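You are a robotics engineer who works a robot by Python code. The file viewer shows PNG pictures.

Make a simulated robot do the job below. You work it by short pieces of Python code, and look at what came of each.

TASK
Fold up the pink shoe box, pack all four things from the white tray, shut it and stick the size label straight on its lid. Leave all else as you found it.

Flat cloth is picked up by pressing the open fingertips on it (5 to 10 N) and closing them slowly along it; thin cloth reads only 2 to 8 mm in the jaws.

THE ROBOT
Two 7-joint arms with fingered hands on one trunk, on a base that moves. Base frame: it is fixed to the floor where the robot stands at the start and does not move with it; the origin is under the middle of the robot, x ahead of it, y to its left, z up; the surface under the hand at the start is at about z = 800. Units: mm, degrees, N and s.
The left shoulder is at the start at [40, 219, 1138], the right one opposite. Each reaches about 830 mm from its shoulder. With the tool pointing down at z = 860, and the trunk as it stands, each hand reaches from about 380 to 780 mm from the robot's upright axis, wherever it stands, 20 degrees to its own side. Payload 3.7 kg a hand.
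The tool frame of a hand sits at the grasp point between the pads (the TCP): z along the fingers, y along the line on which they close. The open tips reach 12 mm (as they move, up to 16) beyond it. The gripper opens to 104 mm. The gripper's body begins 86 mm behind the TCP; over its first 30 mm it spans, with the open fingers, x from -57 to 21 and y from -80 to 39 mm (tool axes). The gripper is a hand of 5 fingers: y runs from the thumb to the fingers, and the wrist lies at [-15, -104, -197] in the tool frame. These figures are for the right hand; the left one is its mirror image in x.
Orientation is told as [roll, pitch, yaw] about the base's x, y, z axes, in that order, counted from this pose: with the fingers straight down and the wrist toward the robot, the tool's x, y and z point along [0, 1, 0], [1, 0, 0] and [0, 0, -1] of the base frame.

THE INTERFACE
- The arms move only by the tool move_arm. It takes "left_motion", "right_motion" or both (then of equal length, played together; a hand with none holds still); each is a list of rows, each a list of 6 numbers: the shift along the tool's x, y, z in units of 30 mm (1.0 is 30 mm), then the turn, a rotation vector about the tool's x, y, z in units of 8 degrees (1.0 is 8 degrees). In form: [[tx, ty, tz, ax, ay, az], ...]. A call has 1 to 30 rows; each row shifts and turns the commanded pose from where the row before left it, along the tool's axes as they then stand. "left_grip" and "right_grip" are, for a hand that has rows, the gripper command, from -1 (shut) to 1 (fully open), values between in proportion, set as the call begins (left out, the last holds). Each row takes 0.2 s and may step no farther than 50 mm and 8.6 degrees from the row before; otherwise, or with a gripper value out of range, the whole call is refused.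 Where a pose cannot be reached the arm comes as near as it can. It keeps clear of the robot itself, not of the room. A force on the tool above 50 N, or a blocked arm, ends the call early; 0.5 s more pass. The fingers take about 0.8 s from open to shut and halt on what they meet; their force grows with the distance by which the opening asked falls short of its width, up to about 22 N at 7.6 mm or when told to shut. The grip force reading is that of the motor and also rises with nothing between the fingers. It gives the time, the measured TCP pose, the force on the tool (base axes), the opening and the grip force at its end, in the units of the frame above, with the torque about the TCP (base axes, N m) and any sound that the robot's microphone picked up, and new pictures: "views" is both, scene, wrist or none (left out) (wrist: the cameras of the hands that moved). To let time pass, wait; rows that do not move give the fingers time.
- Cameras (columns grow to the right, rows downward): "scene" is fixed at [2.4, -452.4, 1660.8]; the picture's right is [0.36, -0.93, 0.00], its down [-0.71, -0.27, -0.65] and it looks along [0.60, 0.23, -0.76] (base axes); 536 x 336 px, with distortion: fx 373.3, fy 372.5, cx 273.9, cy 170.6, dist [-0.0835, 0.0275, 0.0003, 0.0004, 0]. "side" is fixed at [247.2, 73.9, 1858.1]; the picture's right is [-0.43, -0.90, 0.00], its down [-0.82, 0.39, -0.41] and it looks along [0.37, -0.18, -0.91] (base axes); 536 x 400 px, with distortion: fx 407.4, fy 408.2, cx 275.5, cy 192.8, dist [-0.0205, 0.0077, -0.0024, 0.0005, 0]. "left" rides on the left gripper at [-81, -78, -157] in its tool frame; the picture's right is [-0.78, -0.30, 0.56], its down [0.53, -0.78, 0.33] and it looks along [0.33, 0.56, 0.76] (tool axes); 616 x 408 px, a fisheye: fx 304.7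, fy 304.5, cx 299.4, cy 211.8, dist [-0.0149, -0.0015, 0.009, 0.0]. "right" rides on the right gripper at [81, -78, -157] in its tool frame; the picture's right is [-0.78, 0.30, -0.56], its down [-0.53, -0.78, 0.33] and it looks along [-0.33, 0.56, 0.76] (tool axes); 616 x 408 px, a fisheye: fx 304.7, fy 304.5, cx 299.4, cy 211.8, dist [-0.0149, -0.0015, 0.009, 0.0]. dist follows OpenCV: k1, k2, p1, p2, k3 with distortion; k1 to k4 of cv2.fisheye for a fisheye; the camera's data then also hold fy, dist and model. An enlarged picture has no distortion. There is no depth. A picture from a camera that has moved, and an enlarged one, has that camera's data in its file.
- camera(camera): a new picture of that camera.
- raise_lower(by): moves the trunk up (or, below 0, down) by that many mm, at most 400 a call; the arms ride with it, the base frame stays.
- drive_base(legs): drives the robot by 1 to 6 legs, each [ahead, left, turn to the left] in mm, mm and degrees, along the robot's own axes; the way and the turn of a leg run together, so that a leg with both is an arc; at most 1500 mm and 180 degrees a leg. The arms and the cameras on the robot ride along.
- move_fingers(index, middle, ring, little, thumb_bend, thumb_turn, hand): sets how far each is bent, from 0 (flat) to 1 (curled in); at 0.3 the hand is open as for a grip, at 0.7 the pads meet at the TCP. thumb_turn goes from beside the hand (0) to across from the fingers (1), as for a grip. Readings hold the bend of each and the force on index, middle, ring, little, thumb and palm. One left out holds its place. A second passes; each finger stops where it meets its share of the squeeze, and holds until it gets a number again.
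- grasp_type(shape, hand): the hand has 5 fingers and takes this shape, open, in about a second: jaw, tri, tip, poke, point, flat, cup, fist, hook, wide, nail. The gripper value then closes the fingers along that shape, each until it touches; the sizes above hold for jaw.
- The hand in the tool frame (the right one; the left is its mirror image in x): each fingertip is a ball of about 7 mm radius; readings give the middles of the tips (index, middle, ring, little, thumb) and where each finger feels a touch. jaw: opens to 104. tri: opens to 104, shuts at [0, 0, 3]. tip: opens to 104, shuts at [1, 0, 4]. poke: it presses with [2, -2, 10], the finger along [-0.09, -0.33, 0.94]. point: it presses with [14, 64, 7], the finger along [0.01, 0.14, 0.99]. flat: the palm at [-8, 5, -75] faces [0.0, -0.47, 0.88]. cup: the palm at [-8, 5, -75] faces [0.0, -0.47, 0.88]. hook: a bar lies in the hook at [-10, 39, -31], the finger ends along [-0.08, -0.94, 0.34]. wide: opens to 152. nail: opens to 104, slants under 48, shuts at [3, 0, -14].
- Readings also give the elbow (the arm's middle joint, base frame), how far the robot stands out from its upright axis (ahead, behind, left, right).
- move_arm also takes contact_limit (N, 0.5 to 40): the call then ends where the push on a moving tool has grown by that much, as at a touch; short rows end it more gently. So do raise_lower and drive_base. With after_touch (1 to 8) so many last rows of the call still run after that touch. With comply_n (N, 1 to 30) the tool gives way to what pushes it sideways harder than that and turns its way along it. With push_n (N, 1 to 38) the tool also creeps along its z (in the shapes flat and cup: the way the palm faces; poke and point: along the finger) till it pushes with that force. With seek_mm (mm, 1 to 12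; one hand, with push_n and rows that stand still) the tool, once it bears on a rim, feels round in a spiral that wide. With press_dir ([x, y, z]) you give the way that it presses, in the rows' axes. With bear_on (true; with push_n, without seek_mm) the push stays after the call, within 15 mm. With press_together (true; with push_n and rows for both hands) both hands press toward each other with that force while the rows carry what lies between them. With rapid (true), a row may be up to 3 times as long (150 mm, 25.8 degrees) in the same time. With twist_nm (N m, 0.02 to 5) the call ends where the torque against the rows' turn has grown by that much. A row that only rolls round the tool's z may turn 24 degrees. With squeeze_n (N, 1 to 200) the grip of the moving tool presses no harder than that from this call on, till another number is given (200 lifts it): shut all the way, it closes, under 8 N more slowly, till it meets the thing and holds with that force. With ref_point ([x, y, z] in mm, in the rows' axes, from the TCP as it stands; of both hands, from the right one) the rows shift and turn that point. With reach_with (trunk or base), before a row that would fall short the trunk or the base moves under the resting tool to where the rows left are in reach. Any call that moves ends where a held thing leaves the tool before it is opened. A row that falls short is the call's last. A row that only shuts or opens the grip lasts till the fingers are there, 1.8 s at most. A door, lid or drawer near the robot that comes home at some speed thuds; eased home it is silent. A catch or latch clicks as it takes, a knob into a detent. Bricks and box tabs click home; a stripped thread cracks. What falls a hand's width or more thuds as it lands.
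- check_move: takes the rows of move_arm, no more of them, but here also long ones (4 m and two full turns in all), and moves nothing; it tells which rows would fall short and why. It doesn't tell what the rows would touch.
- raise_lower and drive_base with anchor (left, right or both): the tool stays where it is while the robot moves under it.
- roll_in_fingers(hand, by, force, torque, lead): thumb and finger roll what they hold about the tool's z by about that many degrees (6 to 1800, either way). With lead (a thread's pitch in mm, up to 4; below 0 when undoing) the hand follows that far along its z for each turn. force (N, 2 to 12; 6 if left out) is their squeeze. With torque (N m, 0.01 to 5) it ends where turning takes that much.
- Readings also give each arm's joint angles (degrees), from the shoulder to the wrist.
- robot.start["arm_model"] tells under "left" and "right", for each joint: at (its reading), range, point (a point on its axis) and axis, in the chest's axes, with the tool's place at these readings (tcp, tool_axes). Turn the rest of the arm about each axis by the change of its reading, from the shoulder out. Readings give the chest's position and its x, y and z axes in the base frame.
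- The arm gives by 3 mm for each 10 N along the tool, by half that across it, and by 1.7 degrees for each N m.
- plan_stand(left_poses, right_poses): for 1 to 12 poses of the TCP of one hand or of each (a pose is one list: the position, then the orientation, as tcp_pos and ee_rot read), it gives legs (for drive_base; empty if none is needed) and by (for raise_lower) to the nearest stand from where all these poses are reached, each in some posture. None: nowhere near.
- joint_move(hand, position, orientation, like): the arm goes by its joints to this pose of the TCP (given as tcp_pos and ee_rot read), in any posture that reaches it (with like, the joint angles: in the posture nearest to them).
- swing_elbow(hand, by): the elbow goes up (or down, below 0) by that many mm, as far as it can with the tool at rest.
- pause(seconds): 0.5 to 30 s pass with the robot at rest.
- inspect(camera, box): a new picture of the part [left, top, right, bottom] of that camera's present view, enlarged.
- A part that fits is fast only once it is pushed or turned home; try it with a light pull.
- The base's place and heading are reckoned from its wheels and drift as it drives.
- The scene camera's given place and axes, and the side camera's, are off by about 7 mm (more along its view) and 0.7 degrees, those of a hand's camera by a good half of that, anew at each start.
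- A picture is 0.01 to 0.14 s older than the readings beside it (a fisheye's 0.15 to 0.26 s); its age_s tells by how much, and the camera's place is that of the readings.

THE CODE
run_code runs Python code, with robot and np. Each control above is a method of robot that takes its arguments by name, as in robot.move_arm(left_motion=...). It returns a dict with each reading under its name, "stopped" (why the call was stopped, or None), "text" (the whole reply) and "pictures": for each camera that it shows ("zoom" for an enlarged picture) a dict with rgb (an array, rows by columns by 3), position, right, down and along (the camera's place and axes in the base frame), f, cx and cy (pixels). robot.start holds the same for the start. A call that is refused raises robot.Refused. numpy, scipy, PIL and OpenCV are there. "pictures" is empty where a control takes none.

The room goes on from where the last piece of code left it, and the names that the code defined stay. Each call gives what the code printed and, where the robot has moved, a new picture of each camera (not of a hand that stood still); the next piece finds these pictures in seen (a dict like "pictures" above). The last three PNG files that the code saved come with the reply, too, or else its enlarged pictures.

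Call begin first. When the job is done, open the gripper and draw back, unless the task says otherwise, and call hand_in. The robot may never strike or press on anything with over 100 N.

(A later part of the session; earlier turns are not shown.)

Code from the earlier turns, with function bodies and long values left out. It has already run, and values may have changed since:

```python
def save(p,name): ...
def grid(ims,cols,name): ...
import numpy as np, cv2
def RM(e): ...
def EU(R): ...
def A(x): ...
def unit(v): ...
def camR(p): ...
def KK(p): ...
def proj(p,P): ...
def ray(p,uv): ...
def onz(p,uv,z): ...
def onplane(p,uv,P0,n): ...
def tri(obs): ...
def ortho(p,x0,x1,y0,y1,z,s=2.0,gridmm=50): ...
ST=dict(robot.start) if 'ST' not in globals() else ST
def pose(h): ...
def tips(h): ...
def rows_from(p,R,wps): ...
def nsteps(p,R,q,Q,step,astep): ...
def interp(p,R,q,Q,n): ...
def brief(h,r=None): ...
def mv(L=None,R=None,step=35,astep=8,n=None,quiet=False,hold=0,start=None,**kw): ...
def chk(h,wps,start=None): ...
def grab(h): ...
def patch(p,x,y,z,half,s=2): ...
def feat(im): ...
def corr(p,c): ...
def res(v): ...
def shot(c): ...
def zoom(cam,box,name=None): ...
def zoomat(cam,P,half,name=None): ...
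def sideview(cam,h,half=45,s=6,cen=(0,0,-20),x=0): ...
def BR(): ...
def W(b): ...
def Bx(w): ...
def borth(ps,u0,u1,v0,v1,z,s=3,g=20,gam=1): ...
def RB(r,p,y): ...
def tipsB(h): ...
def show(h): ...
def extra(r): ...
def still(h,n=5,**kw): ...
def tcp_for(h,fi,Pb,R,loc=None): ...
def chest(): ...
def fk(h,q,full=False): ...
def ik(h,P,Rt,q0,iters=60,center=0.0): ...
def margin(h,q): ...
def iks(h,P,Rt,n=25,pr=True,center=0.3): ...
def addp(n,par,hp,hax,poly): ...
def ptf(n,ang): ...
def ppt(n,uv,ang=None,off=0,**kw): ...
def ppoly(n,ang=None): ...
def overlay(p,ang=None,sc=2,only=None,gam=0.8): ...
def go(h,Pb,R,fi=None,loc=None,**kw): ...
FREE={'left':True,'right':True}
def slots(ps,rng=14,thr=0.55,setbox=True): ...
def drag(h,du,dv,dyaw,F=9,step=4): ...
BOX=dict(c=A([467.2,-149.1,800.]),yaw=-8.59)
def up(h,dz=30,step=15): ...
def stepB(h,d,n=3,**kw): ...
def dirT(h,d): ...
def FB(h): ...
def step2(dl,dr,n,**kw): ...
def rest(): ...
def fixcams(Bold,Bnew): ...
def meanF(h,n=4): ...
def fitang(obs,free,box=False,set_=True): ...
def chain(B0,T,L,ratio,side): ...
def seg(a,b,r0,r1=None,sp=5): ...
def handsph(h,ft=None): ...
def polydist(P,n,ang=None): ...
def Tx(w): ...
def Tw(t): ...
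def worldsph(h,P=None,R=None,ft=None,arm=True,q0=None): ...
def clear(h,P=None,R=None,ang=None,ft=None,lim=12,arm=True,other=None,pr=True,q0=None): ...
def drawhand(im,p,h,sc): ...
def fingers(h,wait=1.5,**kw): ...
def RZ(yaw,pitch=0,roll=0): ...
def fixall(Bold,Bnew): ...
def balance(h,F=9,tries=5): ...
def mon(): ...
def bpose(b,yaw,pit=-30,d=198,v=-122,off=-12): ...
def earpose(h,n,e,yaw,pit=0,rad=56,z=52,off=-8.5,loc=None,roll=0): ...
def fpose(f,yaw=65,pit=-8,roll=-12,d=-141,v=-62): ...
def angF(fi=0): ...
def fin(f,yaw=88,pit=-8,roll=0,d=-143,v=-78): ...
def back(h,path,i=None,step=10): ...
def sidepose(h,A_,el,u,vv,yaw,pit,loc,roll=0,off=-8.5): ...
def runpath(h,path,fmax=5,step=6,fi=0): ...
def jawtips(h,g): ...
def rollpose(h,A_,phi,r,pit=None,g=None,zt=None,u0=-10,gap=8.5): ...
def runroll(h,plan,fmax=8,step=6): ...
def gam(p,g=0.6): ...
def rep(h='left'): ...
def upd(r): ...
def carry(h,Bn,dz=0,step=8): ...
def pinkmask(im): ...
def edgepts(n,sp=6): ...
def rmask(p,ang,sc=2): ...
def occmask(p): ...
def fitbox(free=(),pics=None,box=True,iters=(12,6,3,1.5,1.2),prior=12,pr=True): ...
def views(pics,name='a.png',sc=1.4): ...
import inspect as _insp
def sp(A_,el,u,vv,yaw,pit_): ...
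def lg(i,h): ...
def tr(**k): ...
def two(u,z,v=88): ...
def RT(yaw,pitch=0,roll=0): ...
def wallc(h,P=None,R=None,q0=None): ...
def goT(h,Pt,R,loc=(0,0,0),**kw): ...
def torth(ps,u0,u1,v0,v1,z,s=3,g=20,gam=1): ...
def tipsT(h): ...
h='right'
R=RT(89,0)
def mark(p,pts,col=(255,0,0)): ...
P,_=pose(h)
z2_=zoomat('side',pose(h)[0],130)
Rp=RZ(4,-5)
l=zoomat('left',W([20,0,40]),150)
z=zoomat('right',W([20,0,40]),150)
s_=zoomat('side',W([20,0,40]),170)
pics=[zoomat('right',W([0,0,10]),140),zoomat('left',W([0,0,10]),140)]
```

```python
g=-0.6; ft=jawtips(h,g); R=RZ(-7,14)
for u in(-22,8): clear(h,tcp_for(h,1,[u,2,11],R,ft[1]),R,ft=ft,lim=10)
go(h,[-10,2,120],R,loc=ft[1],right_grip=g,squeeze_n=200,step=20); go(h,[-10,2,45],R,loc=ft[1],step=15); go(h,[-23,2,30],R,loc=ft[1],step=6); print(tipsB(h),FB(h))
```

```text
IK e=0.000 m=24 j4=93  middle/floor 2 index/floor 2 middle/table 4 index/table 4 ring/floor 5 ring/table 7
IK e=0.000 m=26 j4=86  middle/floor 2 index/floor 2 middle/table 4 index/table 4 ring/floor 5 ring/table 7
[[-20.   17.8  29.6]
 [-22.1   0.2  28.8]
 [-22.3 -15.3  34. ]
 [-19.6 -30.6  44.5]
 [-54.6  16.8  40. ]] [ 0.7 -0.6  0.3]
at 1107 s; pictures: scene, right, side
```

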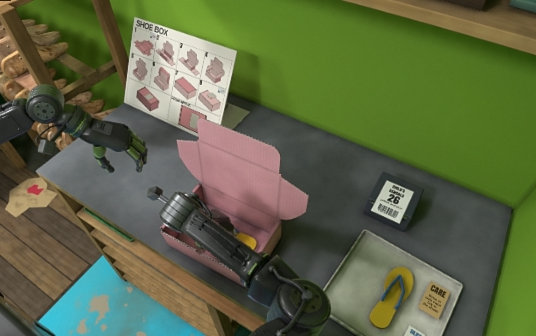

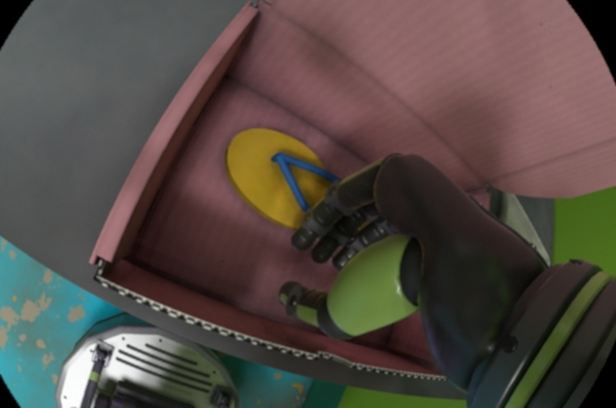

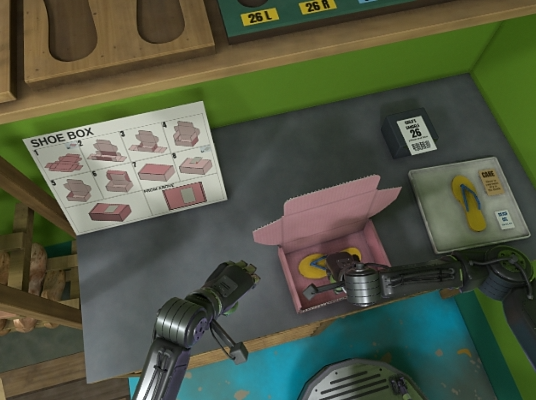

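```python
go(h,[-25,2,12],R,loc=ft[1],step=5); print(tipsB(h)[:3],FB(h))
for u in(-10,1): go(h,[u,2,12],R,loc=ft[1],step=4); print(tipsB(h)[1],FB(h),ST['right_finger forces'])
go(h,[-12,2,16],R,loc=ft[1],step=6); go(h,[-12,2,110],R,loc=ft[1],step=15); go(h,[-10,-60,150],RZ(10,0),step=20); rest()
pics=[zoomat('right',W([0,0,10]),140),zoomat('left',W([0,0,10]),140)]
save(np.hstack([borth(p,-85,85,-125,125,11,s=3.5) for p in pics]),'a.png')
```

```text
[[-24.   18.6  13.5]
 [-28.9   2.6  14.9]
 [-26.4 -14.4  18. ]] [-2.  -0.4  4.3]
[-9.4  1.1 12.8] [-3.3 -0.4  5.4] [0.0, 5.6, 0.0, 0.0, 0.0, 0.0]
[ 2.7  1.  12.8] [-3.3 -0.3  6.6] [0.0, 6.5, 0.0, 0.0, 0.0, 0.0]
at 1116 s; pictures: scene, right, side, a.png
```

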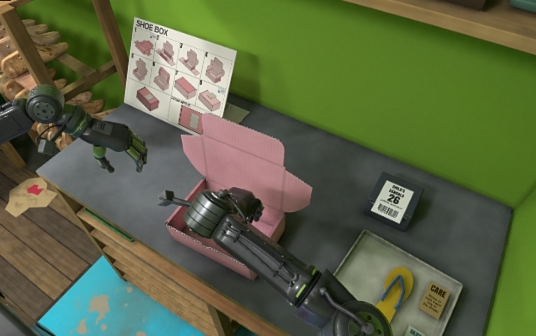

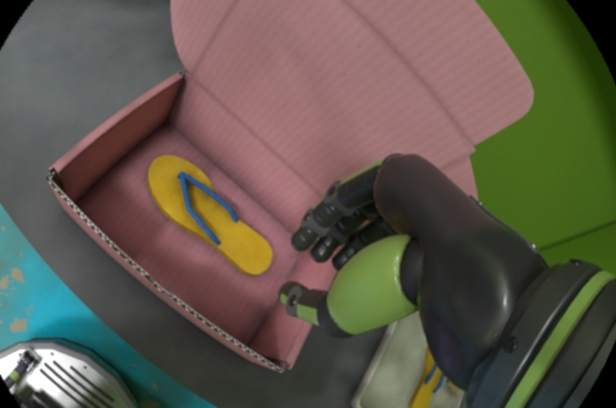

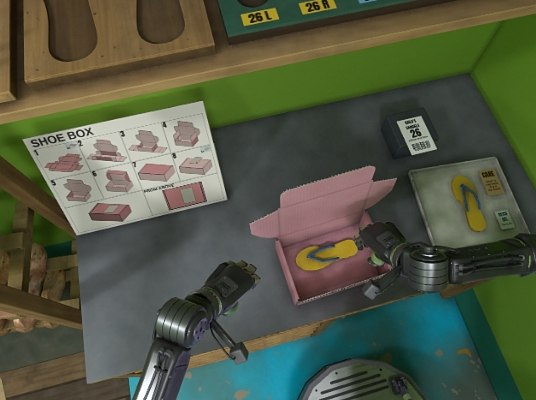

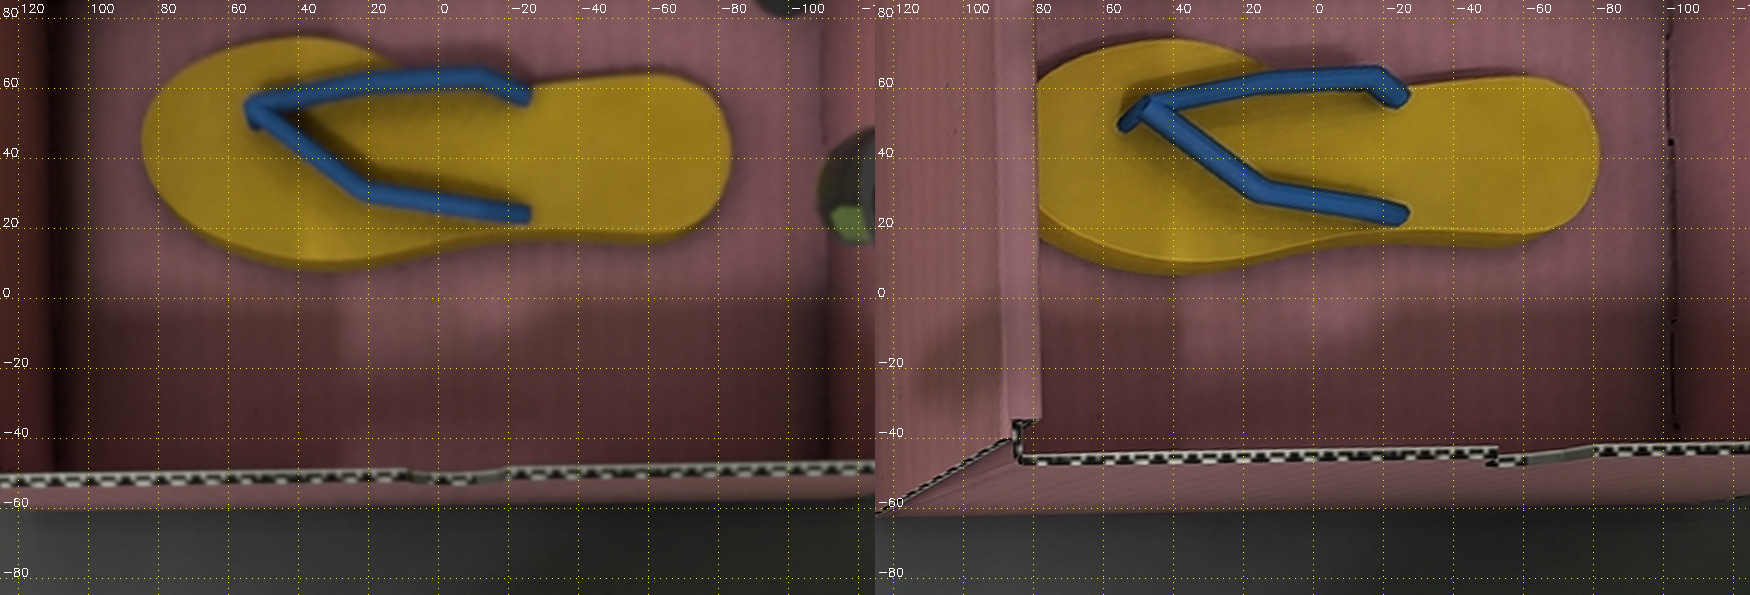

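```python
BOX['c']=W([22,0,0]); pics=fitbox([])
R=RZ(-7,14)
go(h,[-10,2,110],R,loc=ft[1],step=20); go(h,[-10,2,50],R,loc=ft[1],step=15); go(h,[-25,2,32],R,loc=ft[1],step=6)
go(h,[-26,2,16.5],R,loc=ft[1],step=5); print(tipsB(h)[:3],FB(h),ST['right_finger forces'])
if max(ST['right_finger forces'])<0.5:
    for u in(-10,2): go(h,[u,2,16.5],R,loc=ft[1],step=4); print(tipsB(h)[1],FB(h),ST['right_finger forces'])
go(h,[-12,2,20],R,loc=ft[1],step=6); go(h,[-12,2,110],R,loc=ft[1],step=15); go(h,[-10,-60,150],RZ(10,0),step=20); rest()
pics=fitbox([])
pics=[zoomat('right',W([0,0,10]),140),zoomat('left',W([0,0,10]),140)]
save(np.hstack([borth(p,-85,85,-125,125,11,s=3.5) for p in pics]),'a.png')
```

```text
box T [-34.2 -24.5] yaw rel 3.2 {} n 910 med res 1.00
[[-24.5  18.8  15.9]
 [-25.5   1.8  15. ]
 [-26.9 -15.2  20.3]] [-1.  -0.   0.3] [0.1, 0.1, 0.0, 0.1, 0.0, 0.1]
[-9.3  3.  16.8] [ 0.3 -0.7  0.5] [0.1, 0.6, 0.0, 0.0, 0.0, 0.0]
[ 1.5  0.3 16.4] [-0.1 -0.1 -0.4] [0.0, 0.7, 0.1, 0.0, 0.0, 0.1]
box T [-29.4 -25.4] yaw rel 3.2 {} n 897 med res 0.98
at 1129 s; pictures: scene, right, side, a.png
```

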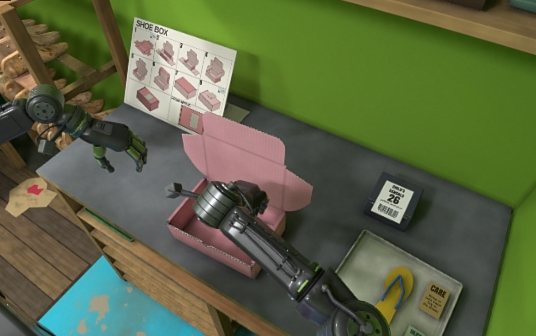

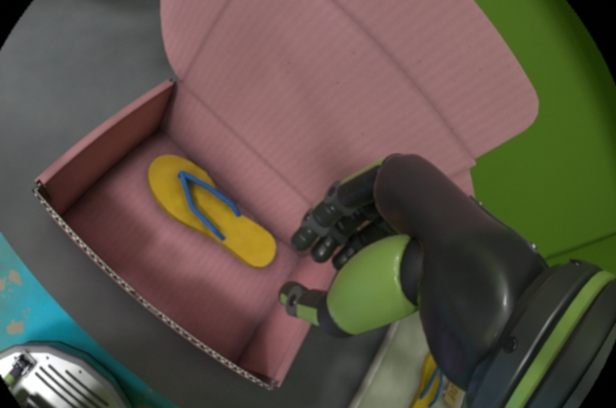

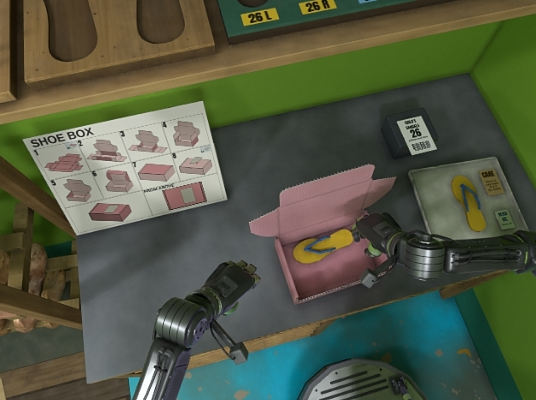

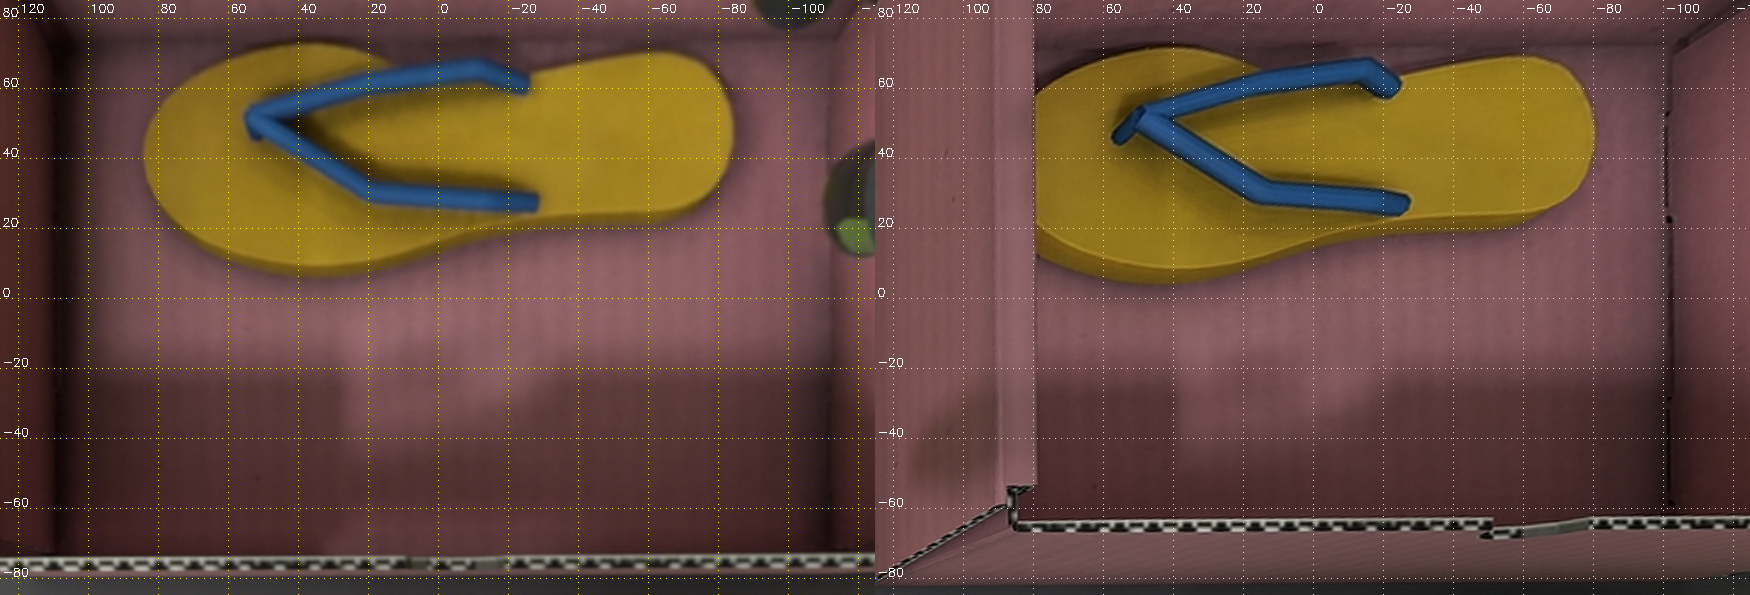

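```python
R=RT(-4.4,0)
mv(R=[(W([-30,-200,160]),RZ(5,0)),(Tw([50,-400,130]),R)],step=25,quiet=True)
upd(robot.grasp_type(shape='tip',hand='right')); still(h,8,right_grip=0.74); print(ST['right_opening'],ST['right_fingertips'])
mv(R=(Tw([73.3,-500,90]),R),step=20,quiet=True); print(wallc(h),Tx(A(ST['right_elbow'])))
mv(R=(Tw([73.3,-545,50]),R),step=12,quiet=True); rest(); print(wallc(h),Tx(A(ST['right_elbow'])),tipsT(h))
z=zoomat('right',Tw([73,-545,9]),75); z2_=zoomat('side',Tw([73,-545,11]),110)
T=tipsT(h)[[0,4]]; T[:,2]=9
grid([mark(z,Tw(T)),mark(z2_,Tw(T))],2,'a.png')
```

```text
91.4 [[-0.5, 52.5, 4.1], [-8.1, -3.4, -46.8], [-25.2, -6.9, -55.4], [-36.0, -8.0, -60.6], [0.1, -53.4, 3.1]]
wall elbow 55 elbow 55 e=0.000 m=55 [-321.6 -558.   285.3]
wall elbow 56 elbow 56 e=0.000 m=61 [-324.6 -559.7  277.3] [[ 124.9 -550.7   48. ]
 [  68.7 -554.    99. ]
 [  63.9 -570.7  107.6]
 [  61.9 -581.4  112.8]
 [  19.4 -541.8   49.2]]
at 1139 s; pictures: scene, right, side, a.png
```

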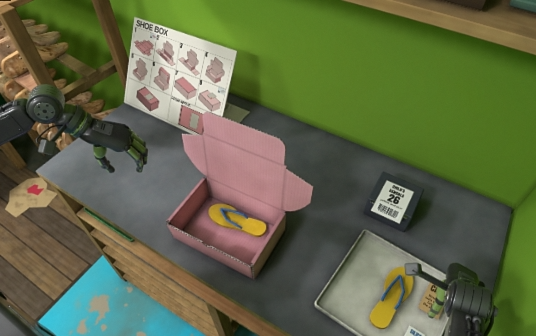

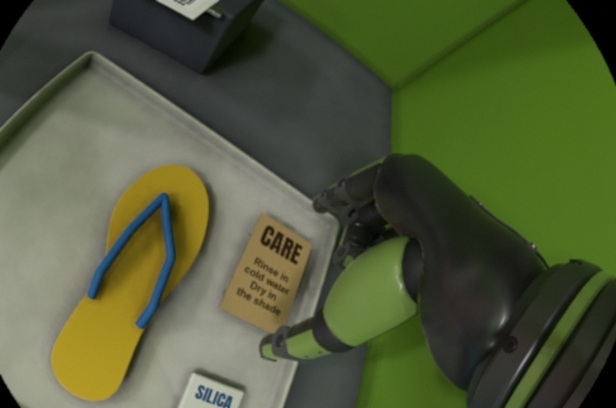

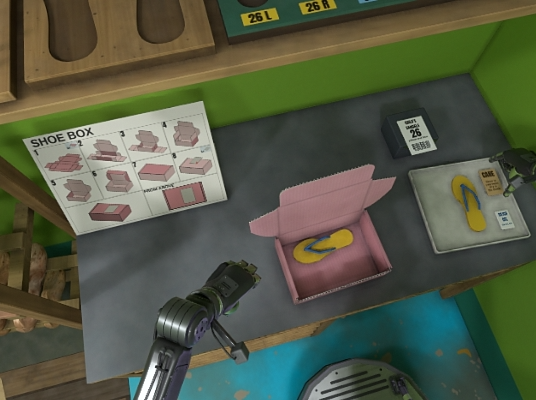

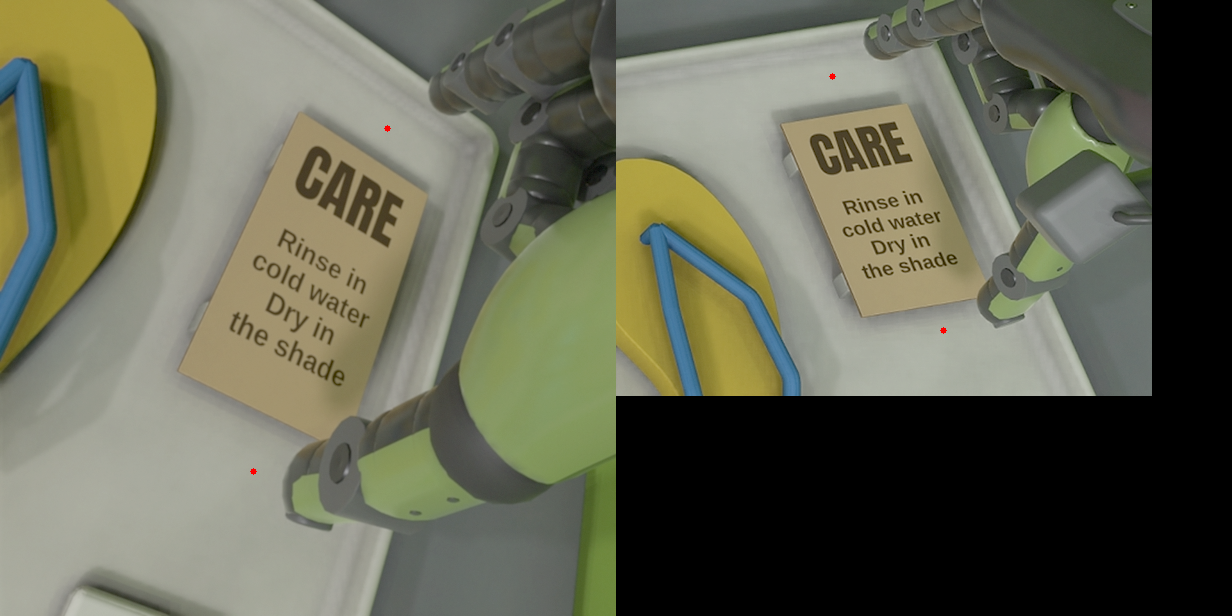

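```python
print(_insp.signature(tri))
for a_,b_ in [((302,112),(165,124)),((427,194),(290,104)),((178,369),(246,316))]:
    t=tri([(z,a_),(z2_,b_)]); print(Tx(t[0]) if isinstance(t,tuple) else Tx(t), Tx(onz(z,a_,809)))
goT(h,[73.8,-544,20],R,step=8); print(tipsT(h)[[0,4]],FB(h))
r=stepB(h,[0,0,-12],10,contact_limit=2); print(tipsT(h)[[0,4]],FB(h),ST['right_finger forces']); rest()
z=zoomat('right',Tw([73,-545,9]),65); z2_=zoomat('side',Tw([73,-545,11]),90); z3_=zoomat('left',Tw([73,-545,11]),90)
grid([gam(z['rgb']),gam(z2_['rgb'])],2,'a.png')
```

```text
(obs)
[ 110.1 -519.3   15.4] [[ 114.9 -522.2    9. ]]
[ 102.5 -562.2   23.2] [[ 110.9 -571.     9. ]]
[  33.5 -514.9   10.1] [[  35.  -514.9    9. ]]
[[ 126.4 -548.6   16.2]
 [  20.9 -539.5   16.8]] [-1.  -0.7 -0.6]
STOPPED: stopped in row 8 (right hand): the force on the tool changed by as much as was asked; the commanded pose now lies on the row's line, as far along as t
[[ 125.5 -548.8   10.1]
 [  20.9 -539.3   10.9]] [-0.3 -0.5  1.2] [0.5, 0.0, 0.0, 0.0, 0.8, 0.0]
at 1143 s; pictures: scene, right, side, a.png
```

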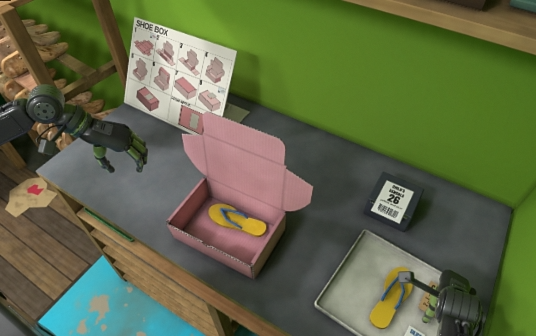

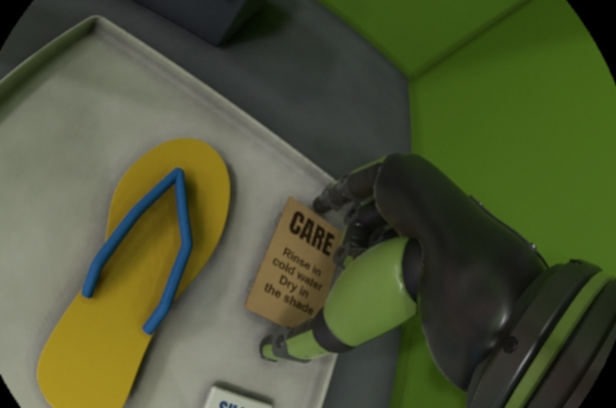

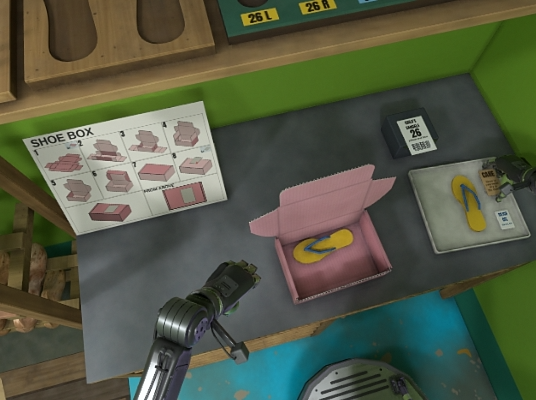

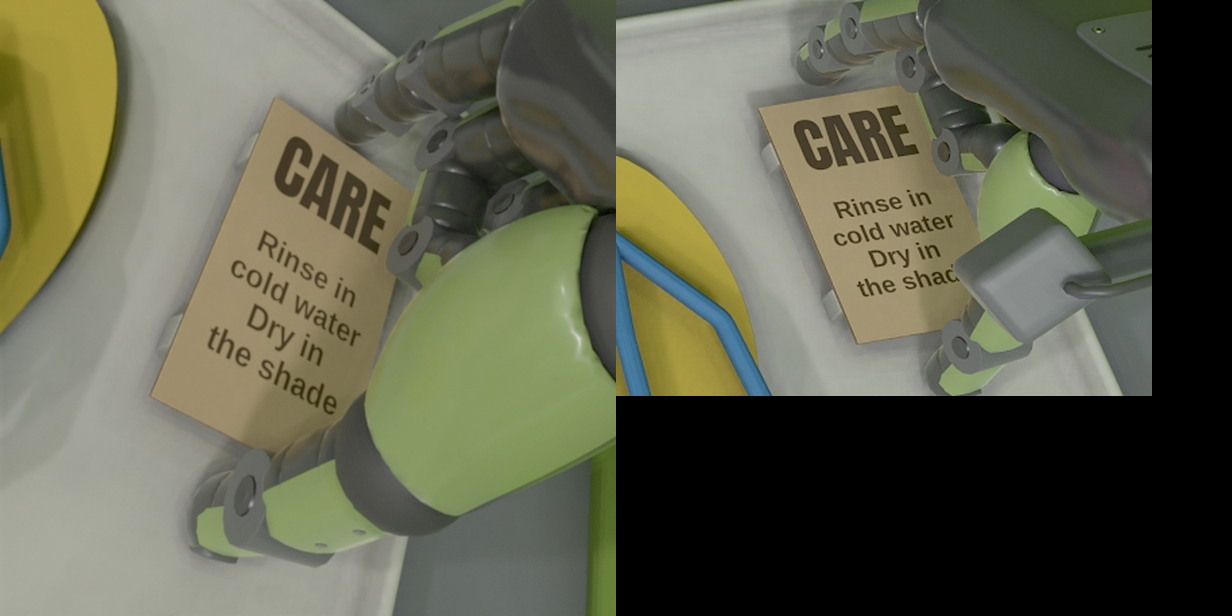

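```python
FREE['right']=False
r=still(h,8,right_grip=0.3,squeeze_n=3); print(ST['right_opening'],ST['right_finger forces'],FB(h)); print(tipsT(h)[[0,4]])
if min(ST['right_finger forces'][0],ST['right_finger forces'][4])>1:
    r=stepB(h,[0,0,6],3); print(ST['right_opening'],ST['right_finger forces']); r=stepB(h,[0,0,20],4); print(ST['right_opening'],ST['right_finger forces'])
rest(); z=zoomat('right',pose(h)[0],70); z2_=zoomat('side',pose(h)[0],90); grid([gam(z['rgb']),gam(z2_['rgb'])],2,'a.png')
```

```text
85.0 [2.0, 0.0, 0.0, 0.1, 1.6, 0.0] [-0.2 -0.8  2.2]
[[ 122.2 -547.3   10.1]
 [  28.5 -540.    11.8]]
84.6 [0.7, 0.1, 0.0, 0.0, 0.8, 0.0]
84.6 [0.7, 0.0, 0.0, 0.1, 0.7, 0.0]
at 1148 s; pictures: scene, right, side, a.png
```

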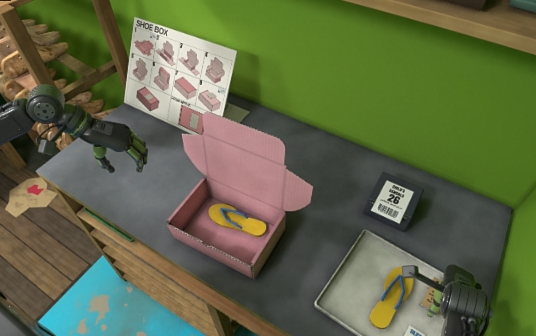

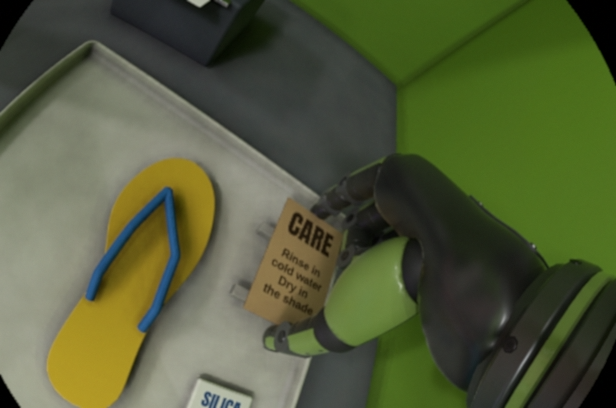

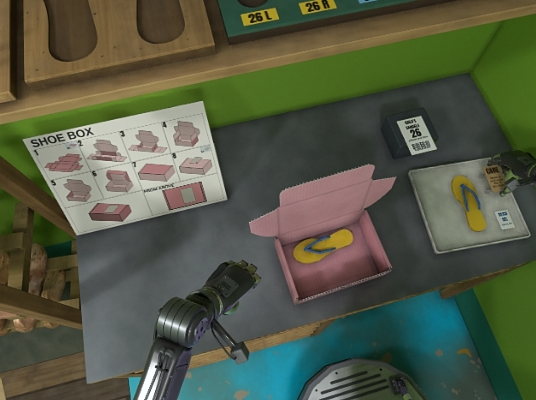

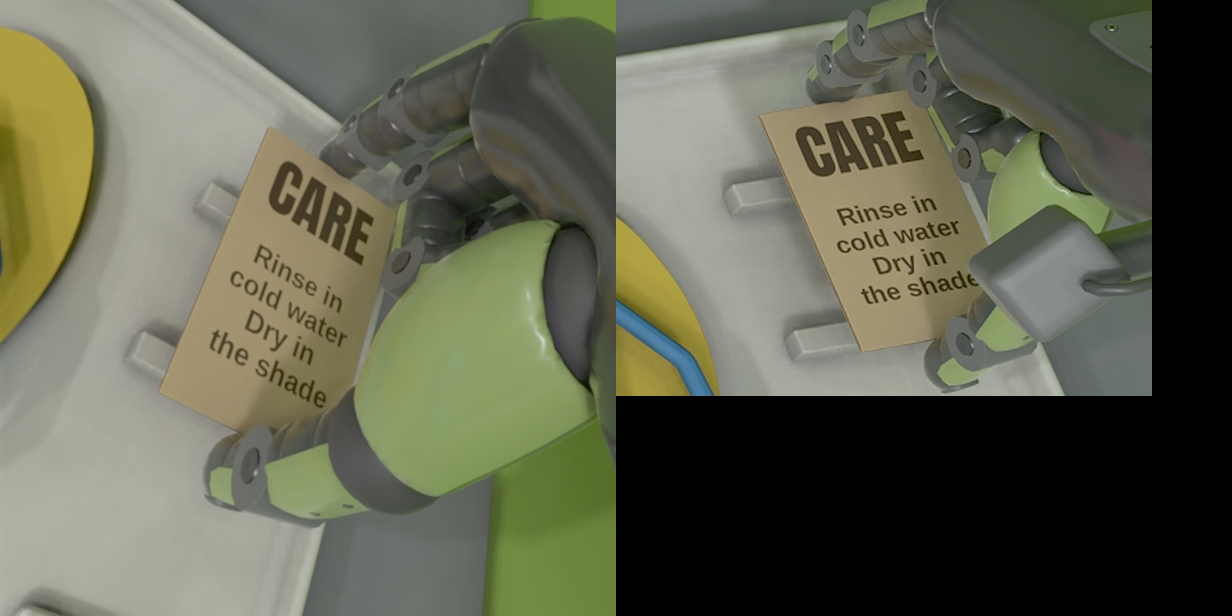

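```python
r=still(h,4,right_grip=0.3,squeeze_n=4.5); print(ST['right_opening'],ST['right_finger forces'])
Rp=RZ(90,0); clear(h,W([-30,0,15]),Rp,lim=12)
mv(R=[(Tw([73,-520,70]),R),(Tw([40,-400,120]),RT(10,0)),(W([-30,-230,130]),RZ(50,0)),(W([-30,-100,130]),RZ(80,0)),(W([-30,0,125]),Rp)],step=14,astep=4,quiet=True)
print(ST['right_opening'],ST['right_finger forces'])
go(h,[-30,0,40],Rp,step=10); rest(); print(ST['right_opening'],ST['right_finger forces'])
z=zoomat('right',pose(h)[0],90); z2_=zoomat('left',pose(h)[0],110); grid([gam(z['rgb']),gam(z2_['rgb'])],2,'a.png')
```

```text
80.6 [3.8, 0.1, 0.0, 0.0, 3.8, 0.1]
IK e=0.000 m=40 j4=78  index/floor 0 thumb/floor 2 index/table 3 thumb/table 5
77.7 [3.7, 0.0, 0.1, 0.0, 4.0, 0.0]
77.7 [3.8, 0.0, 0.0, 0.1, 3.9, 0.0]
at 1162 s; pictures: scene, right, side, a.png
```

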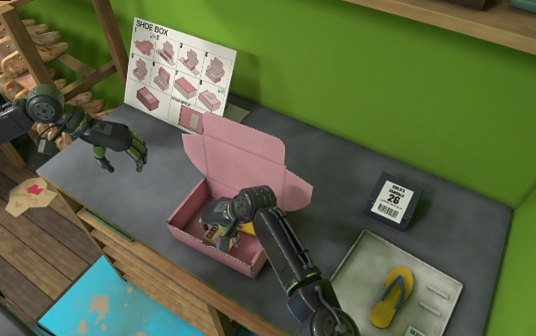

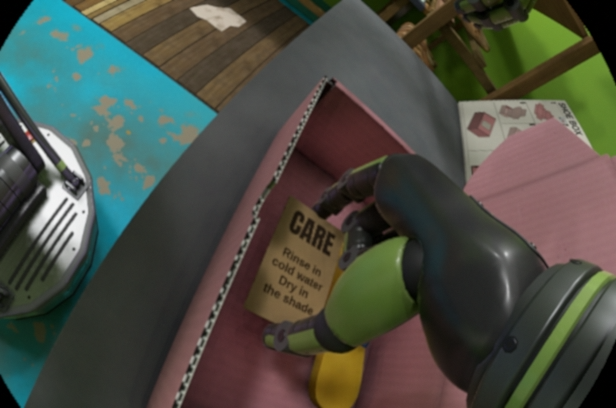

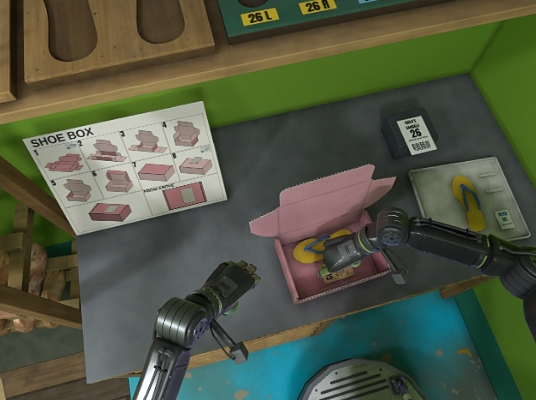

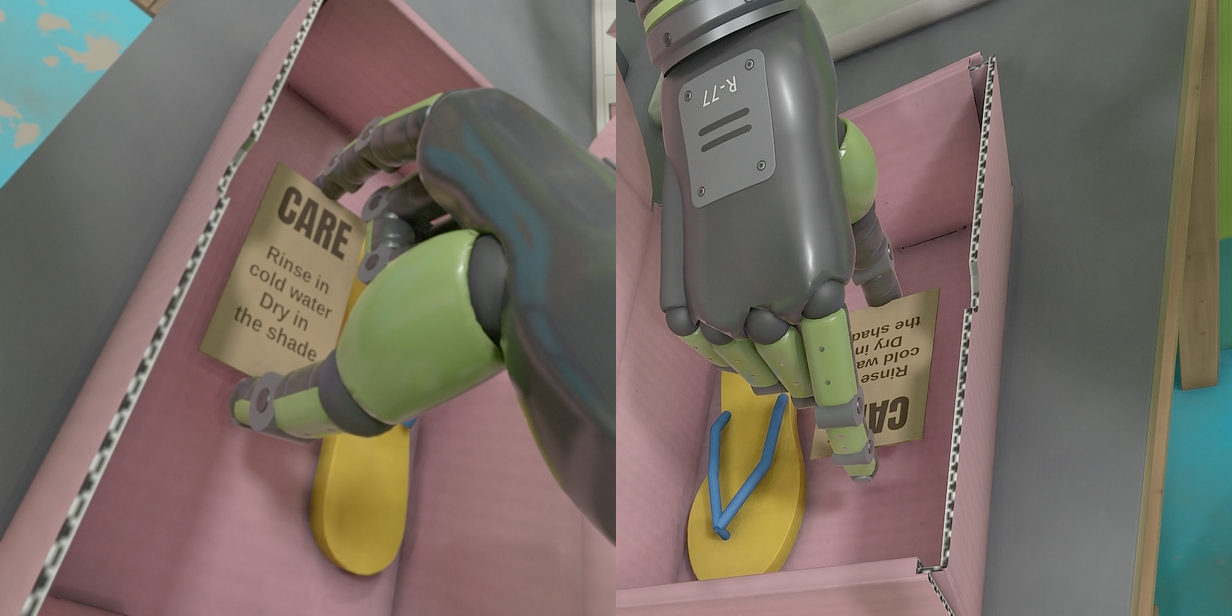

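```python
go(h,[-26,0,22],Rp,step=8)
r=stepB(h,[0,0,-12],9,contact_limit=1.5); print(tipsB(h)[[0,4]],FB(h),ST['right_finger forces'])
stepB(h,[0,0,1],1); still(h,6,right_grip=0.8); FREE['right']=True; print(ST['right_opening'])
go(h,[-26,0,130],Rp,step=15); rest()
p1=zoomat('right',W([-10,0,5]),130)
mv(R=[(W([-30,-200,140]),RZ(80,0)),(Tw([10,-380,120]),RT(84,0))],step=25,quiet=True)
upd(robot.grasp_type(shape='jaw',hand='right')); still(h,8,right_grip=0.05,squeeze_n=8)
R=RT(86,0); print(wallc(h,Tw([10,-456.5,45]),R))
mv(R=[(Tw([10,-456.5,90]),R),(Tw([10,-456.5,45]),R)],step=14,quiet=True); rest(); print(tipsT(h),wallc(h),ST['right_joint angles'])
z=zoomat('right',Tw([10,-456,11]),80); T=tipsT(h); T[:,2]=11
grid([mark(z,Tw(T)),borth(p1,-85,85,-125,125,4,s=3.5)],2,'a.png')
```

```text
STOPPED: stopped in row 8 (right hand): the force on the tool changed by as much as was asked; the commanded pose now lies on the row's line, as far along as t
[[-25.7  43.2  10.1]
 [-25.1 -47.3  11.4]] [-0.5 -1.1  1. ] [4.9, 0.0, 0.0, 0.0, 4.0, 0.1]
94.5
wall fore 61 elbow 107 e=0.000 m=21
[[   8.3 -421.6   42.1]
 [  25.6 -423.4   41.9]
 [  41.1 -423.4   45.8]
 [  57.7 -423.4   57.8]
 [   9.6 -492.    42.4]] wall fore 61 elbow 109 e=0.000 m=21 [68.3, 46.2, -60.5, 42.2, 107.2, -89.7, -93.5]
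at 1181 s; pictures: scene, right, side, a.png
```

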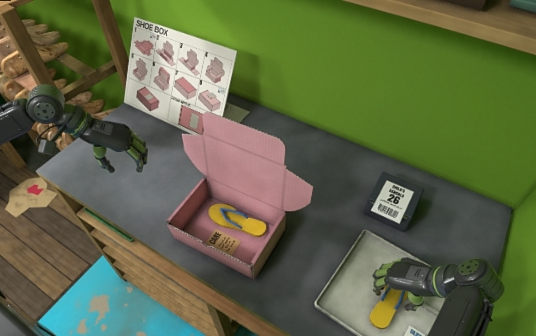

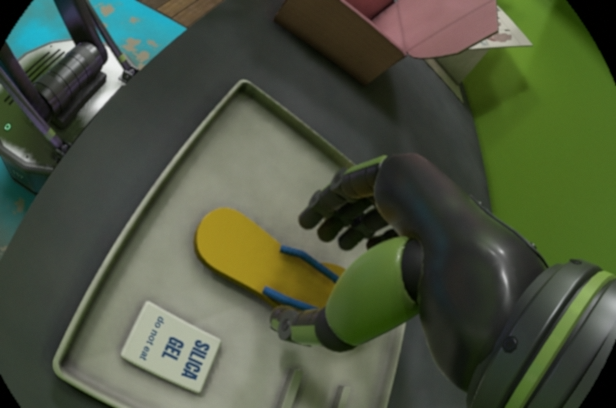

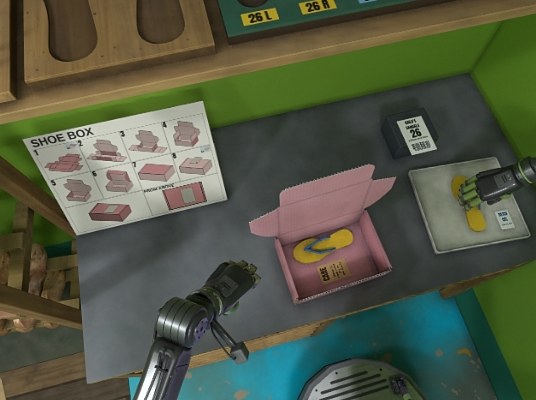

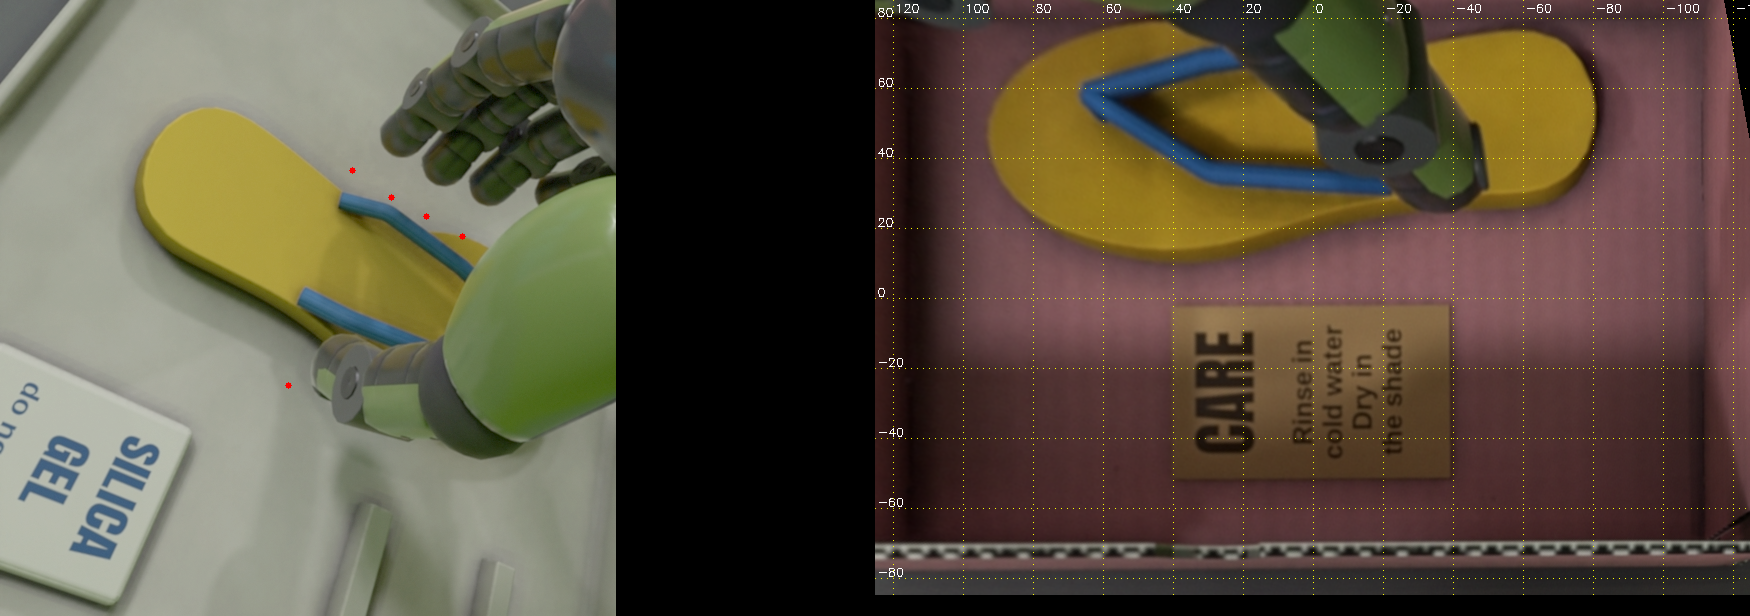

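```python
goT(h,[10,-456.5,20],R,step=8)
r=stepB(h,[0,0,-12],8,contact_limit=2); print(tipsT(h),FB(h),ST['right_finger forces'])
stepB(h,[0,0,0.5],1); FREE['right']=False
r=still(h,7,right_grip=-0.6,squeeze_n=8); print(ST['right_opening'],ST['right_finger forces'],FB(h))
r=stepB(h,[0,0,8],3); r=stepB(h,[0,0,32],4); rest(); print(ST['right_opening'],ST['right_finger forces'],FB(h))
for pit_ in (0,5,10):
    for u in(-27,-31): print(pit_,u,end=' '); clear(h,W([u,20,17]),RZ(0,pit_),ft=jawtips(h,-0.12),lim=12)
z=zoomat('right',pose(h)[0],110); z2_=zoomat('side',pose(h)[0],130); grid([gam(z['rgb']),gam(z2_['rgb'])],2,'a.png')
```

```text
STOPPED: stopped in row 6 (right hand): the force on the tool changed by as much as was asked; the commanded pose now lies on the row's line, as far along as t
[[   5.3 -420.6   14. ]
 [  22.  -422.2   13.4]
 [  37.5 -422.1   17.3]
 [  54.1 -422.2   29.3]
 [   6.  -490.7   13.9]] [-0.7  0.7  2.3] [0.3, 0.5, 0.1, 0.0, 0.0, 0.0]
33.9 [5.3, 1.7, 1.5, 0.0, 7.7, 0.0] [0.8 0.6 0.1]
34.3 [4.9, 1.7, 1.1, 0.0, 7.7, 0.1] [ 0.5 -0.  -0.6]
0 -27 IK e=0.000 m=23 j4=95  middle/floor 4 index/floor 4 thumb/floor 4 middle/table 6 index/table 6 thumb/table 6 ring/floor 7 ring/table 10 thumb/F 11
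0 -31 IK e=0.000 m=23 j4=96  middle/floor 4 index/floor 4 thumb/floor 4 middle/table 6 index/table 6 thumb/table 6 thumb/F 7 ring/floor 7 ring/table 10
5 -27 IK e=0.000 m=26 j4=92  middle/floor 1 index/floor 2 middle/table 3 index/table 4 ring/floor 5 thumb/floor 7 ring/table 7 thumb/table 9
5 -31 IK e=0.000 m=25 j4=93  middle/floor 1 index/floor 2 middle/table 3 index/table 4 ring/floor 5 thumb/floor 7 ring/table 7 thumb/F 9 thumb/table 9
10 -27 IK e=0.000 m=28 j4=88  middle/floor -1 index/floor -1 middle/table 1 index/table 1 ring/floor 2 ring/table 4 thumb/floor 10 thumb/table 12
10 -31 IK e=0.000 m=27 j4=89  middle/floor -1 index/floor -1 middle/table 1 index/table 1 ring/floor 2 ring/table 4 thumb/F 9 thumb/floor 10 thumb/table 12
at 1188 s; pictures: scene, right, side, a.png
```

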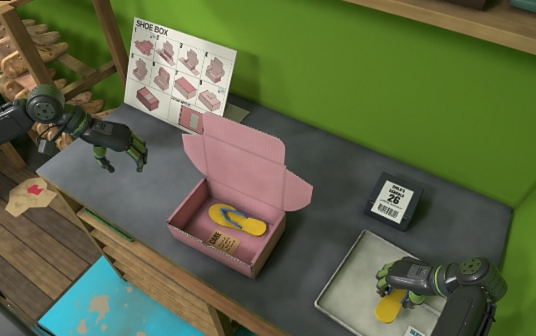

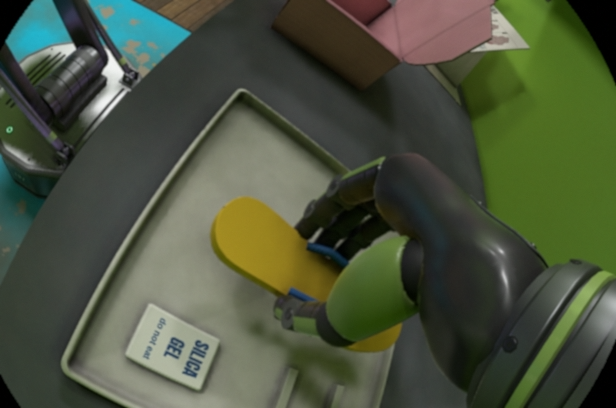

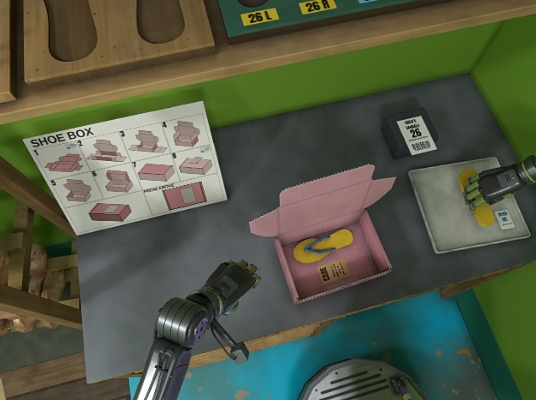

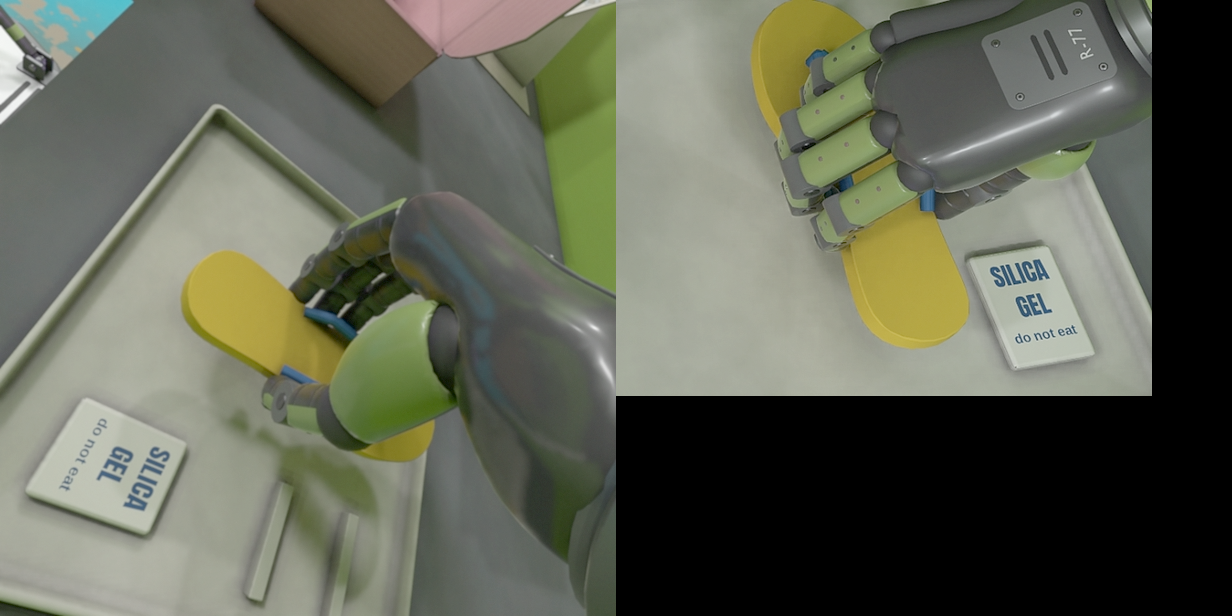

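```python
Rp=RZ(0,2)
up(h,85)
mv(R=[(W([-30,-300,155]),RZ(55,0)),(W([-35,-150,155]),RZ(15,0)),(W([-27,18,150]),Rp)],step=16,astep=5,quiet=True)
go(h,[-27,18,105],Rp,step=12); rest(); print(ST['right_opening'],ST['right_finger forces'],FB(h))
l=zoomat('left',W([-27,0,80]),140); z=zoomat('right',W([-27,0,80]),130); s_=zoomat('scene',W([-27,0,80]),170)
grid([gam(l['rgb']),gam(z['rgb']),gam(s_['rgb'])],3,'a.png')
```

```text
35.2 [4.9, 1.7, 0.5, 0.0, 7.0, 0.0] [ 0.5 -0.6 -0.9]
at 1199 s; pictures: scene, right, side, a.png
```

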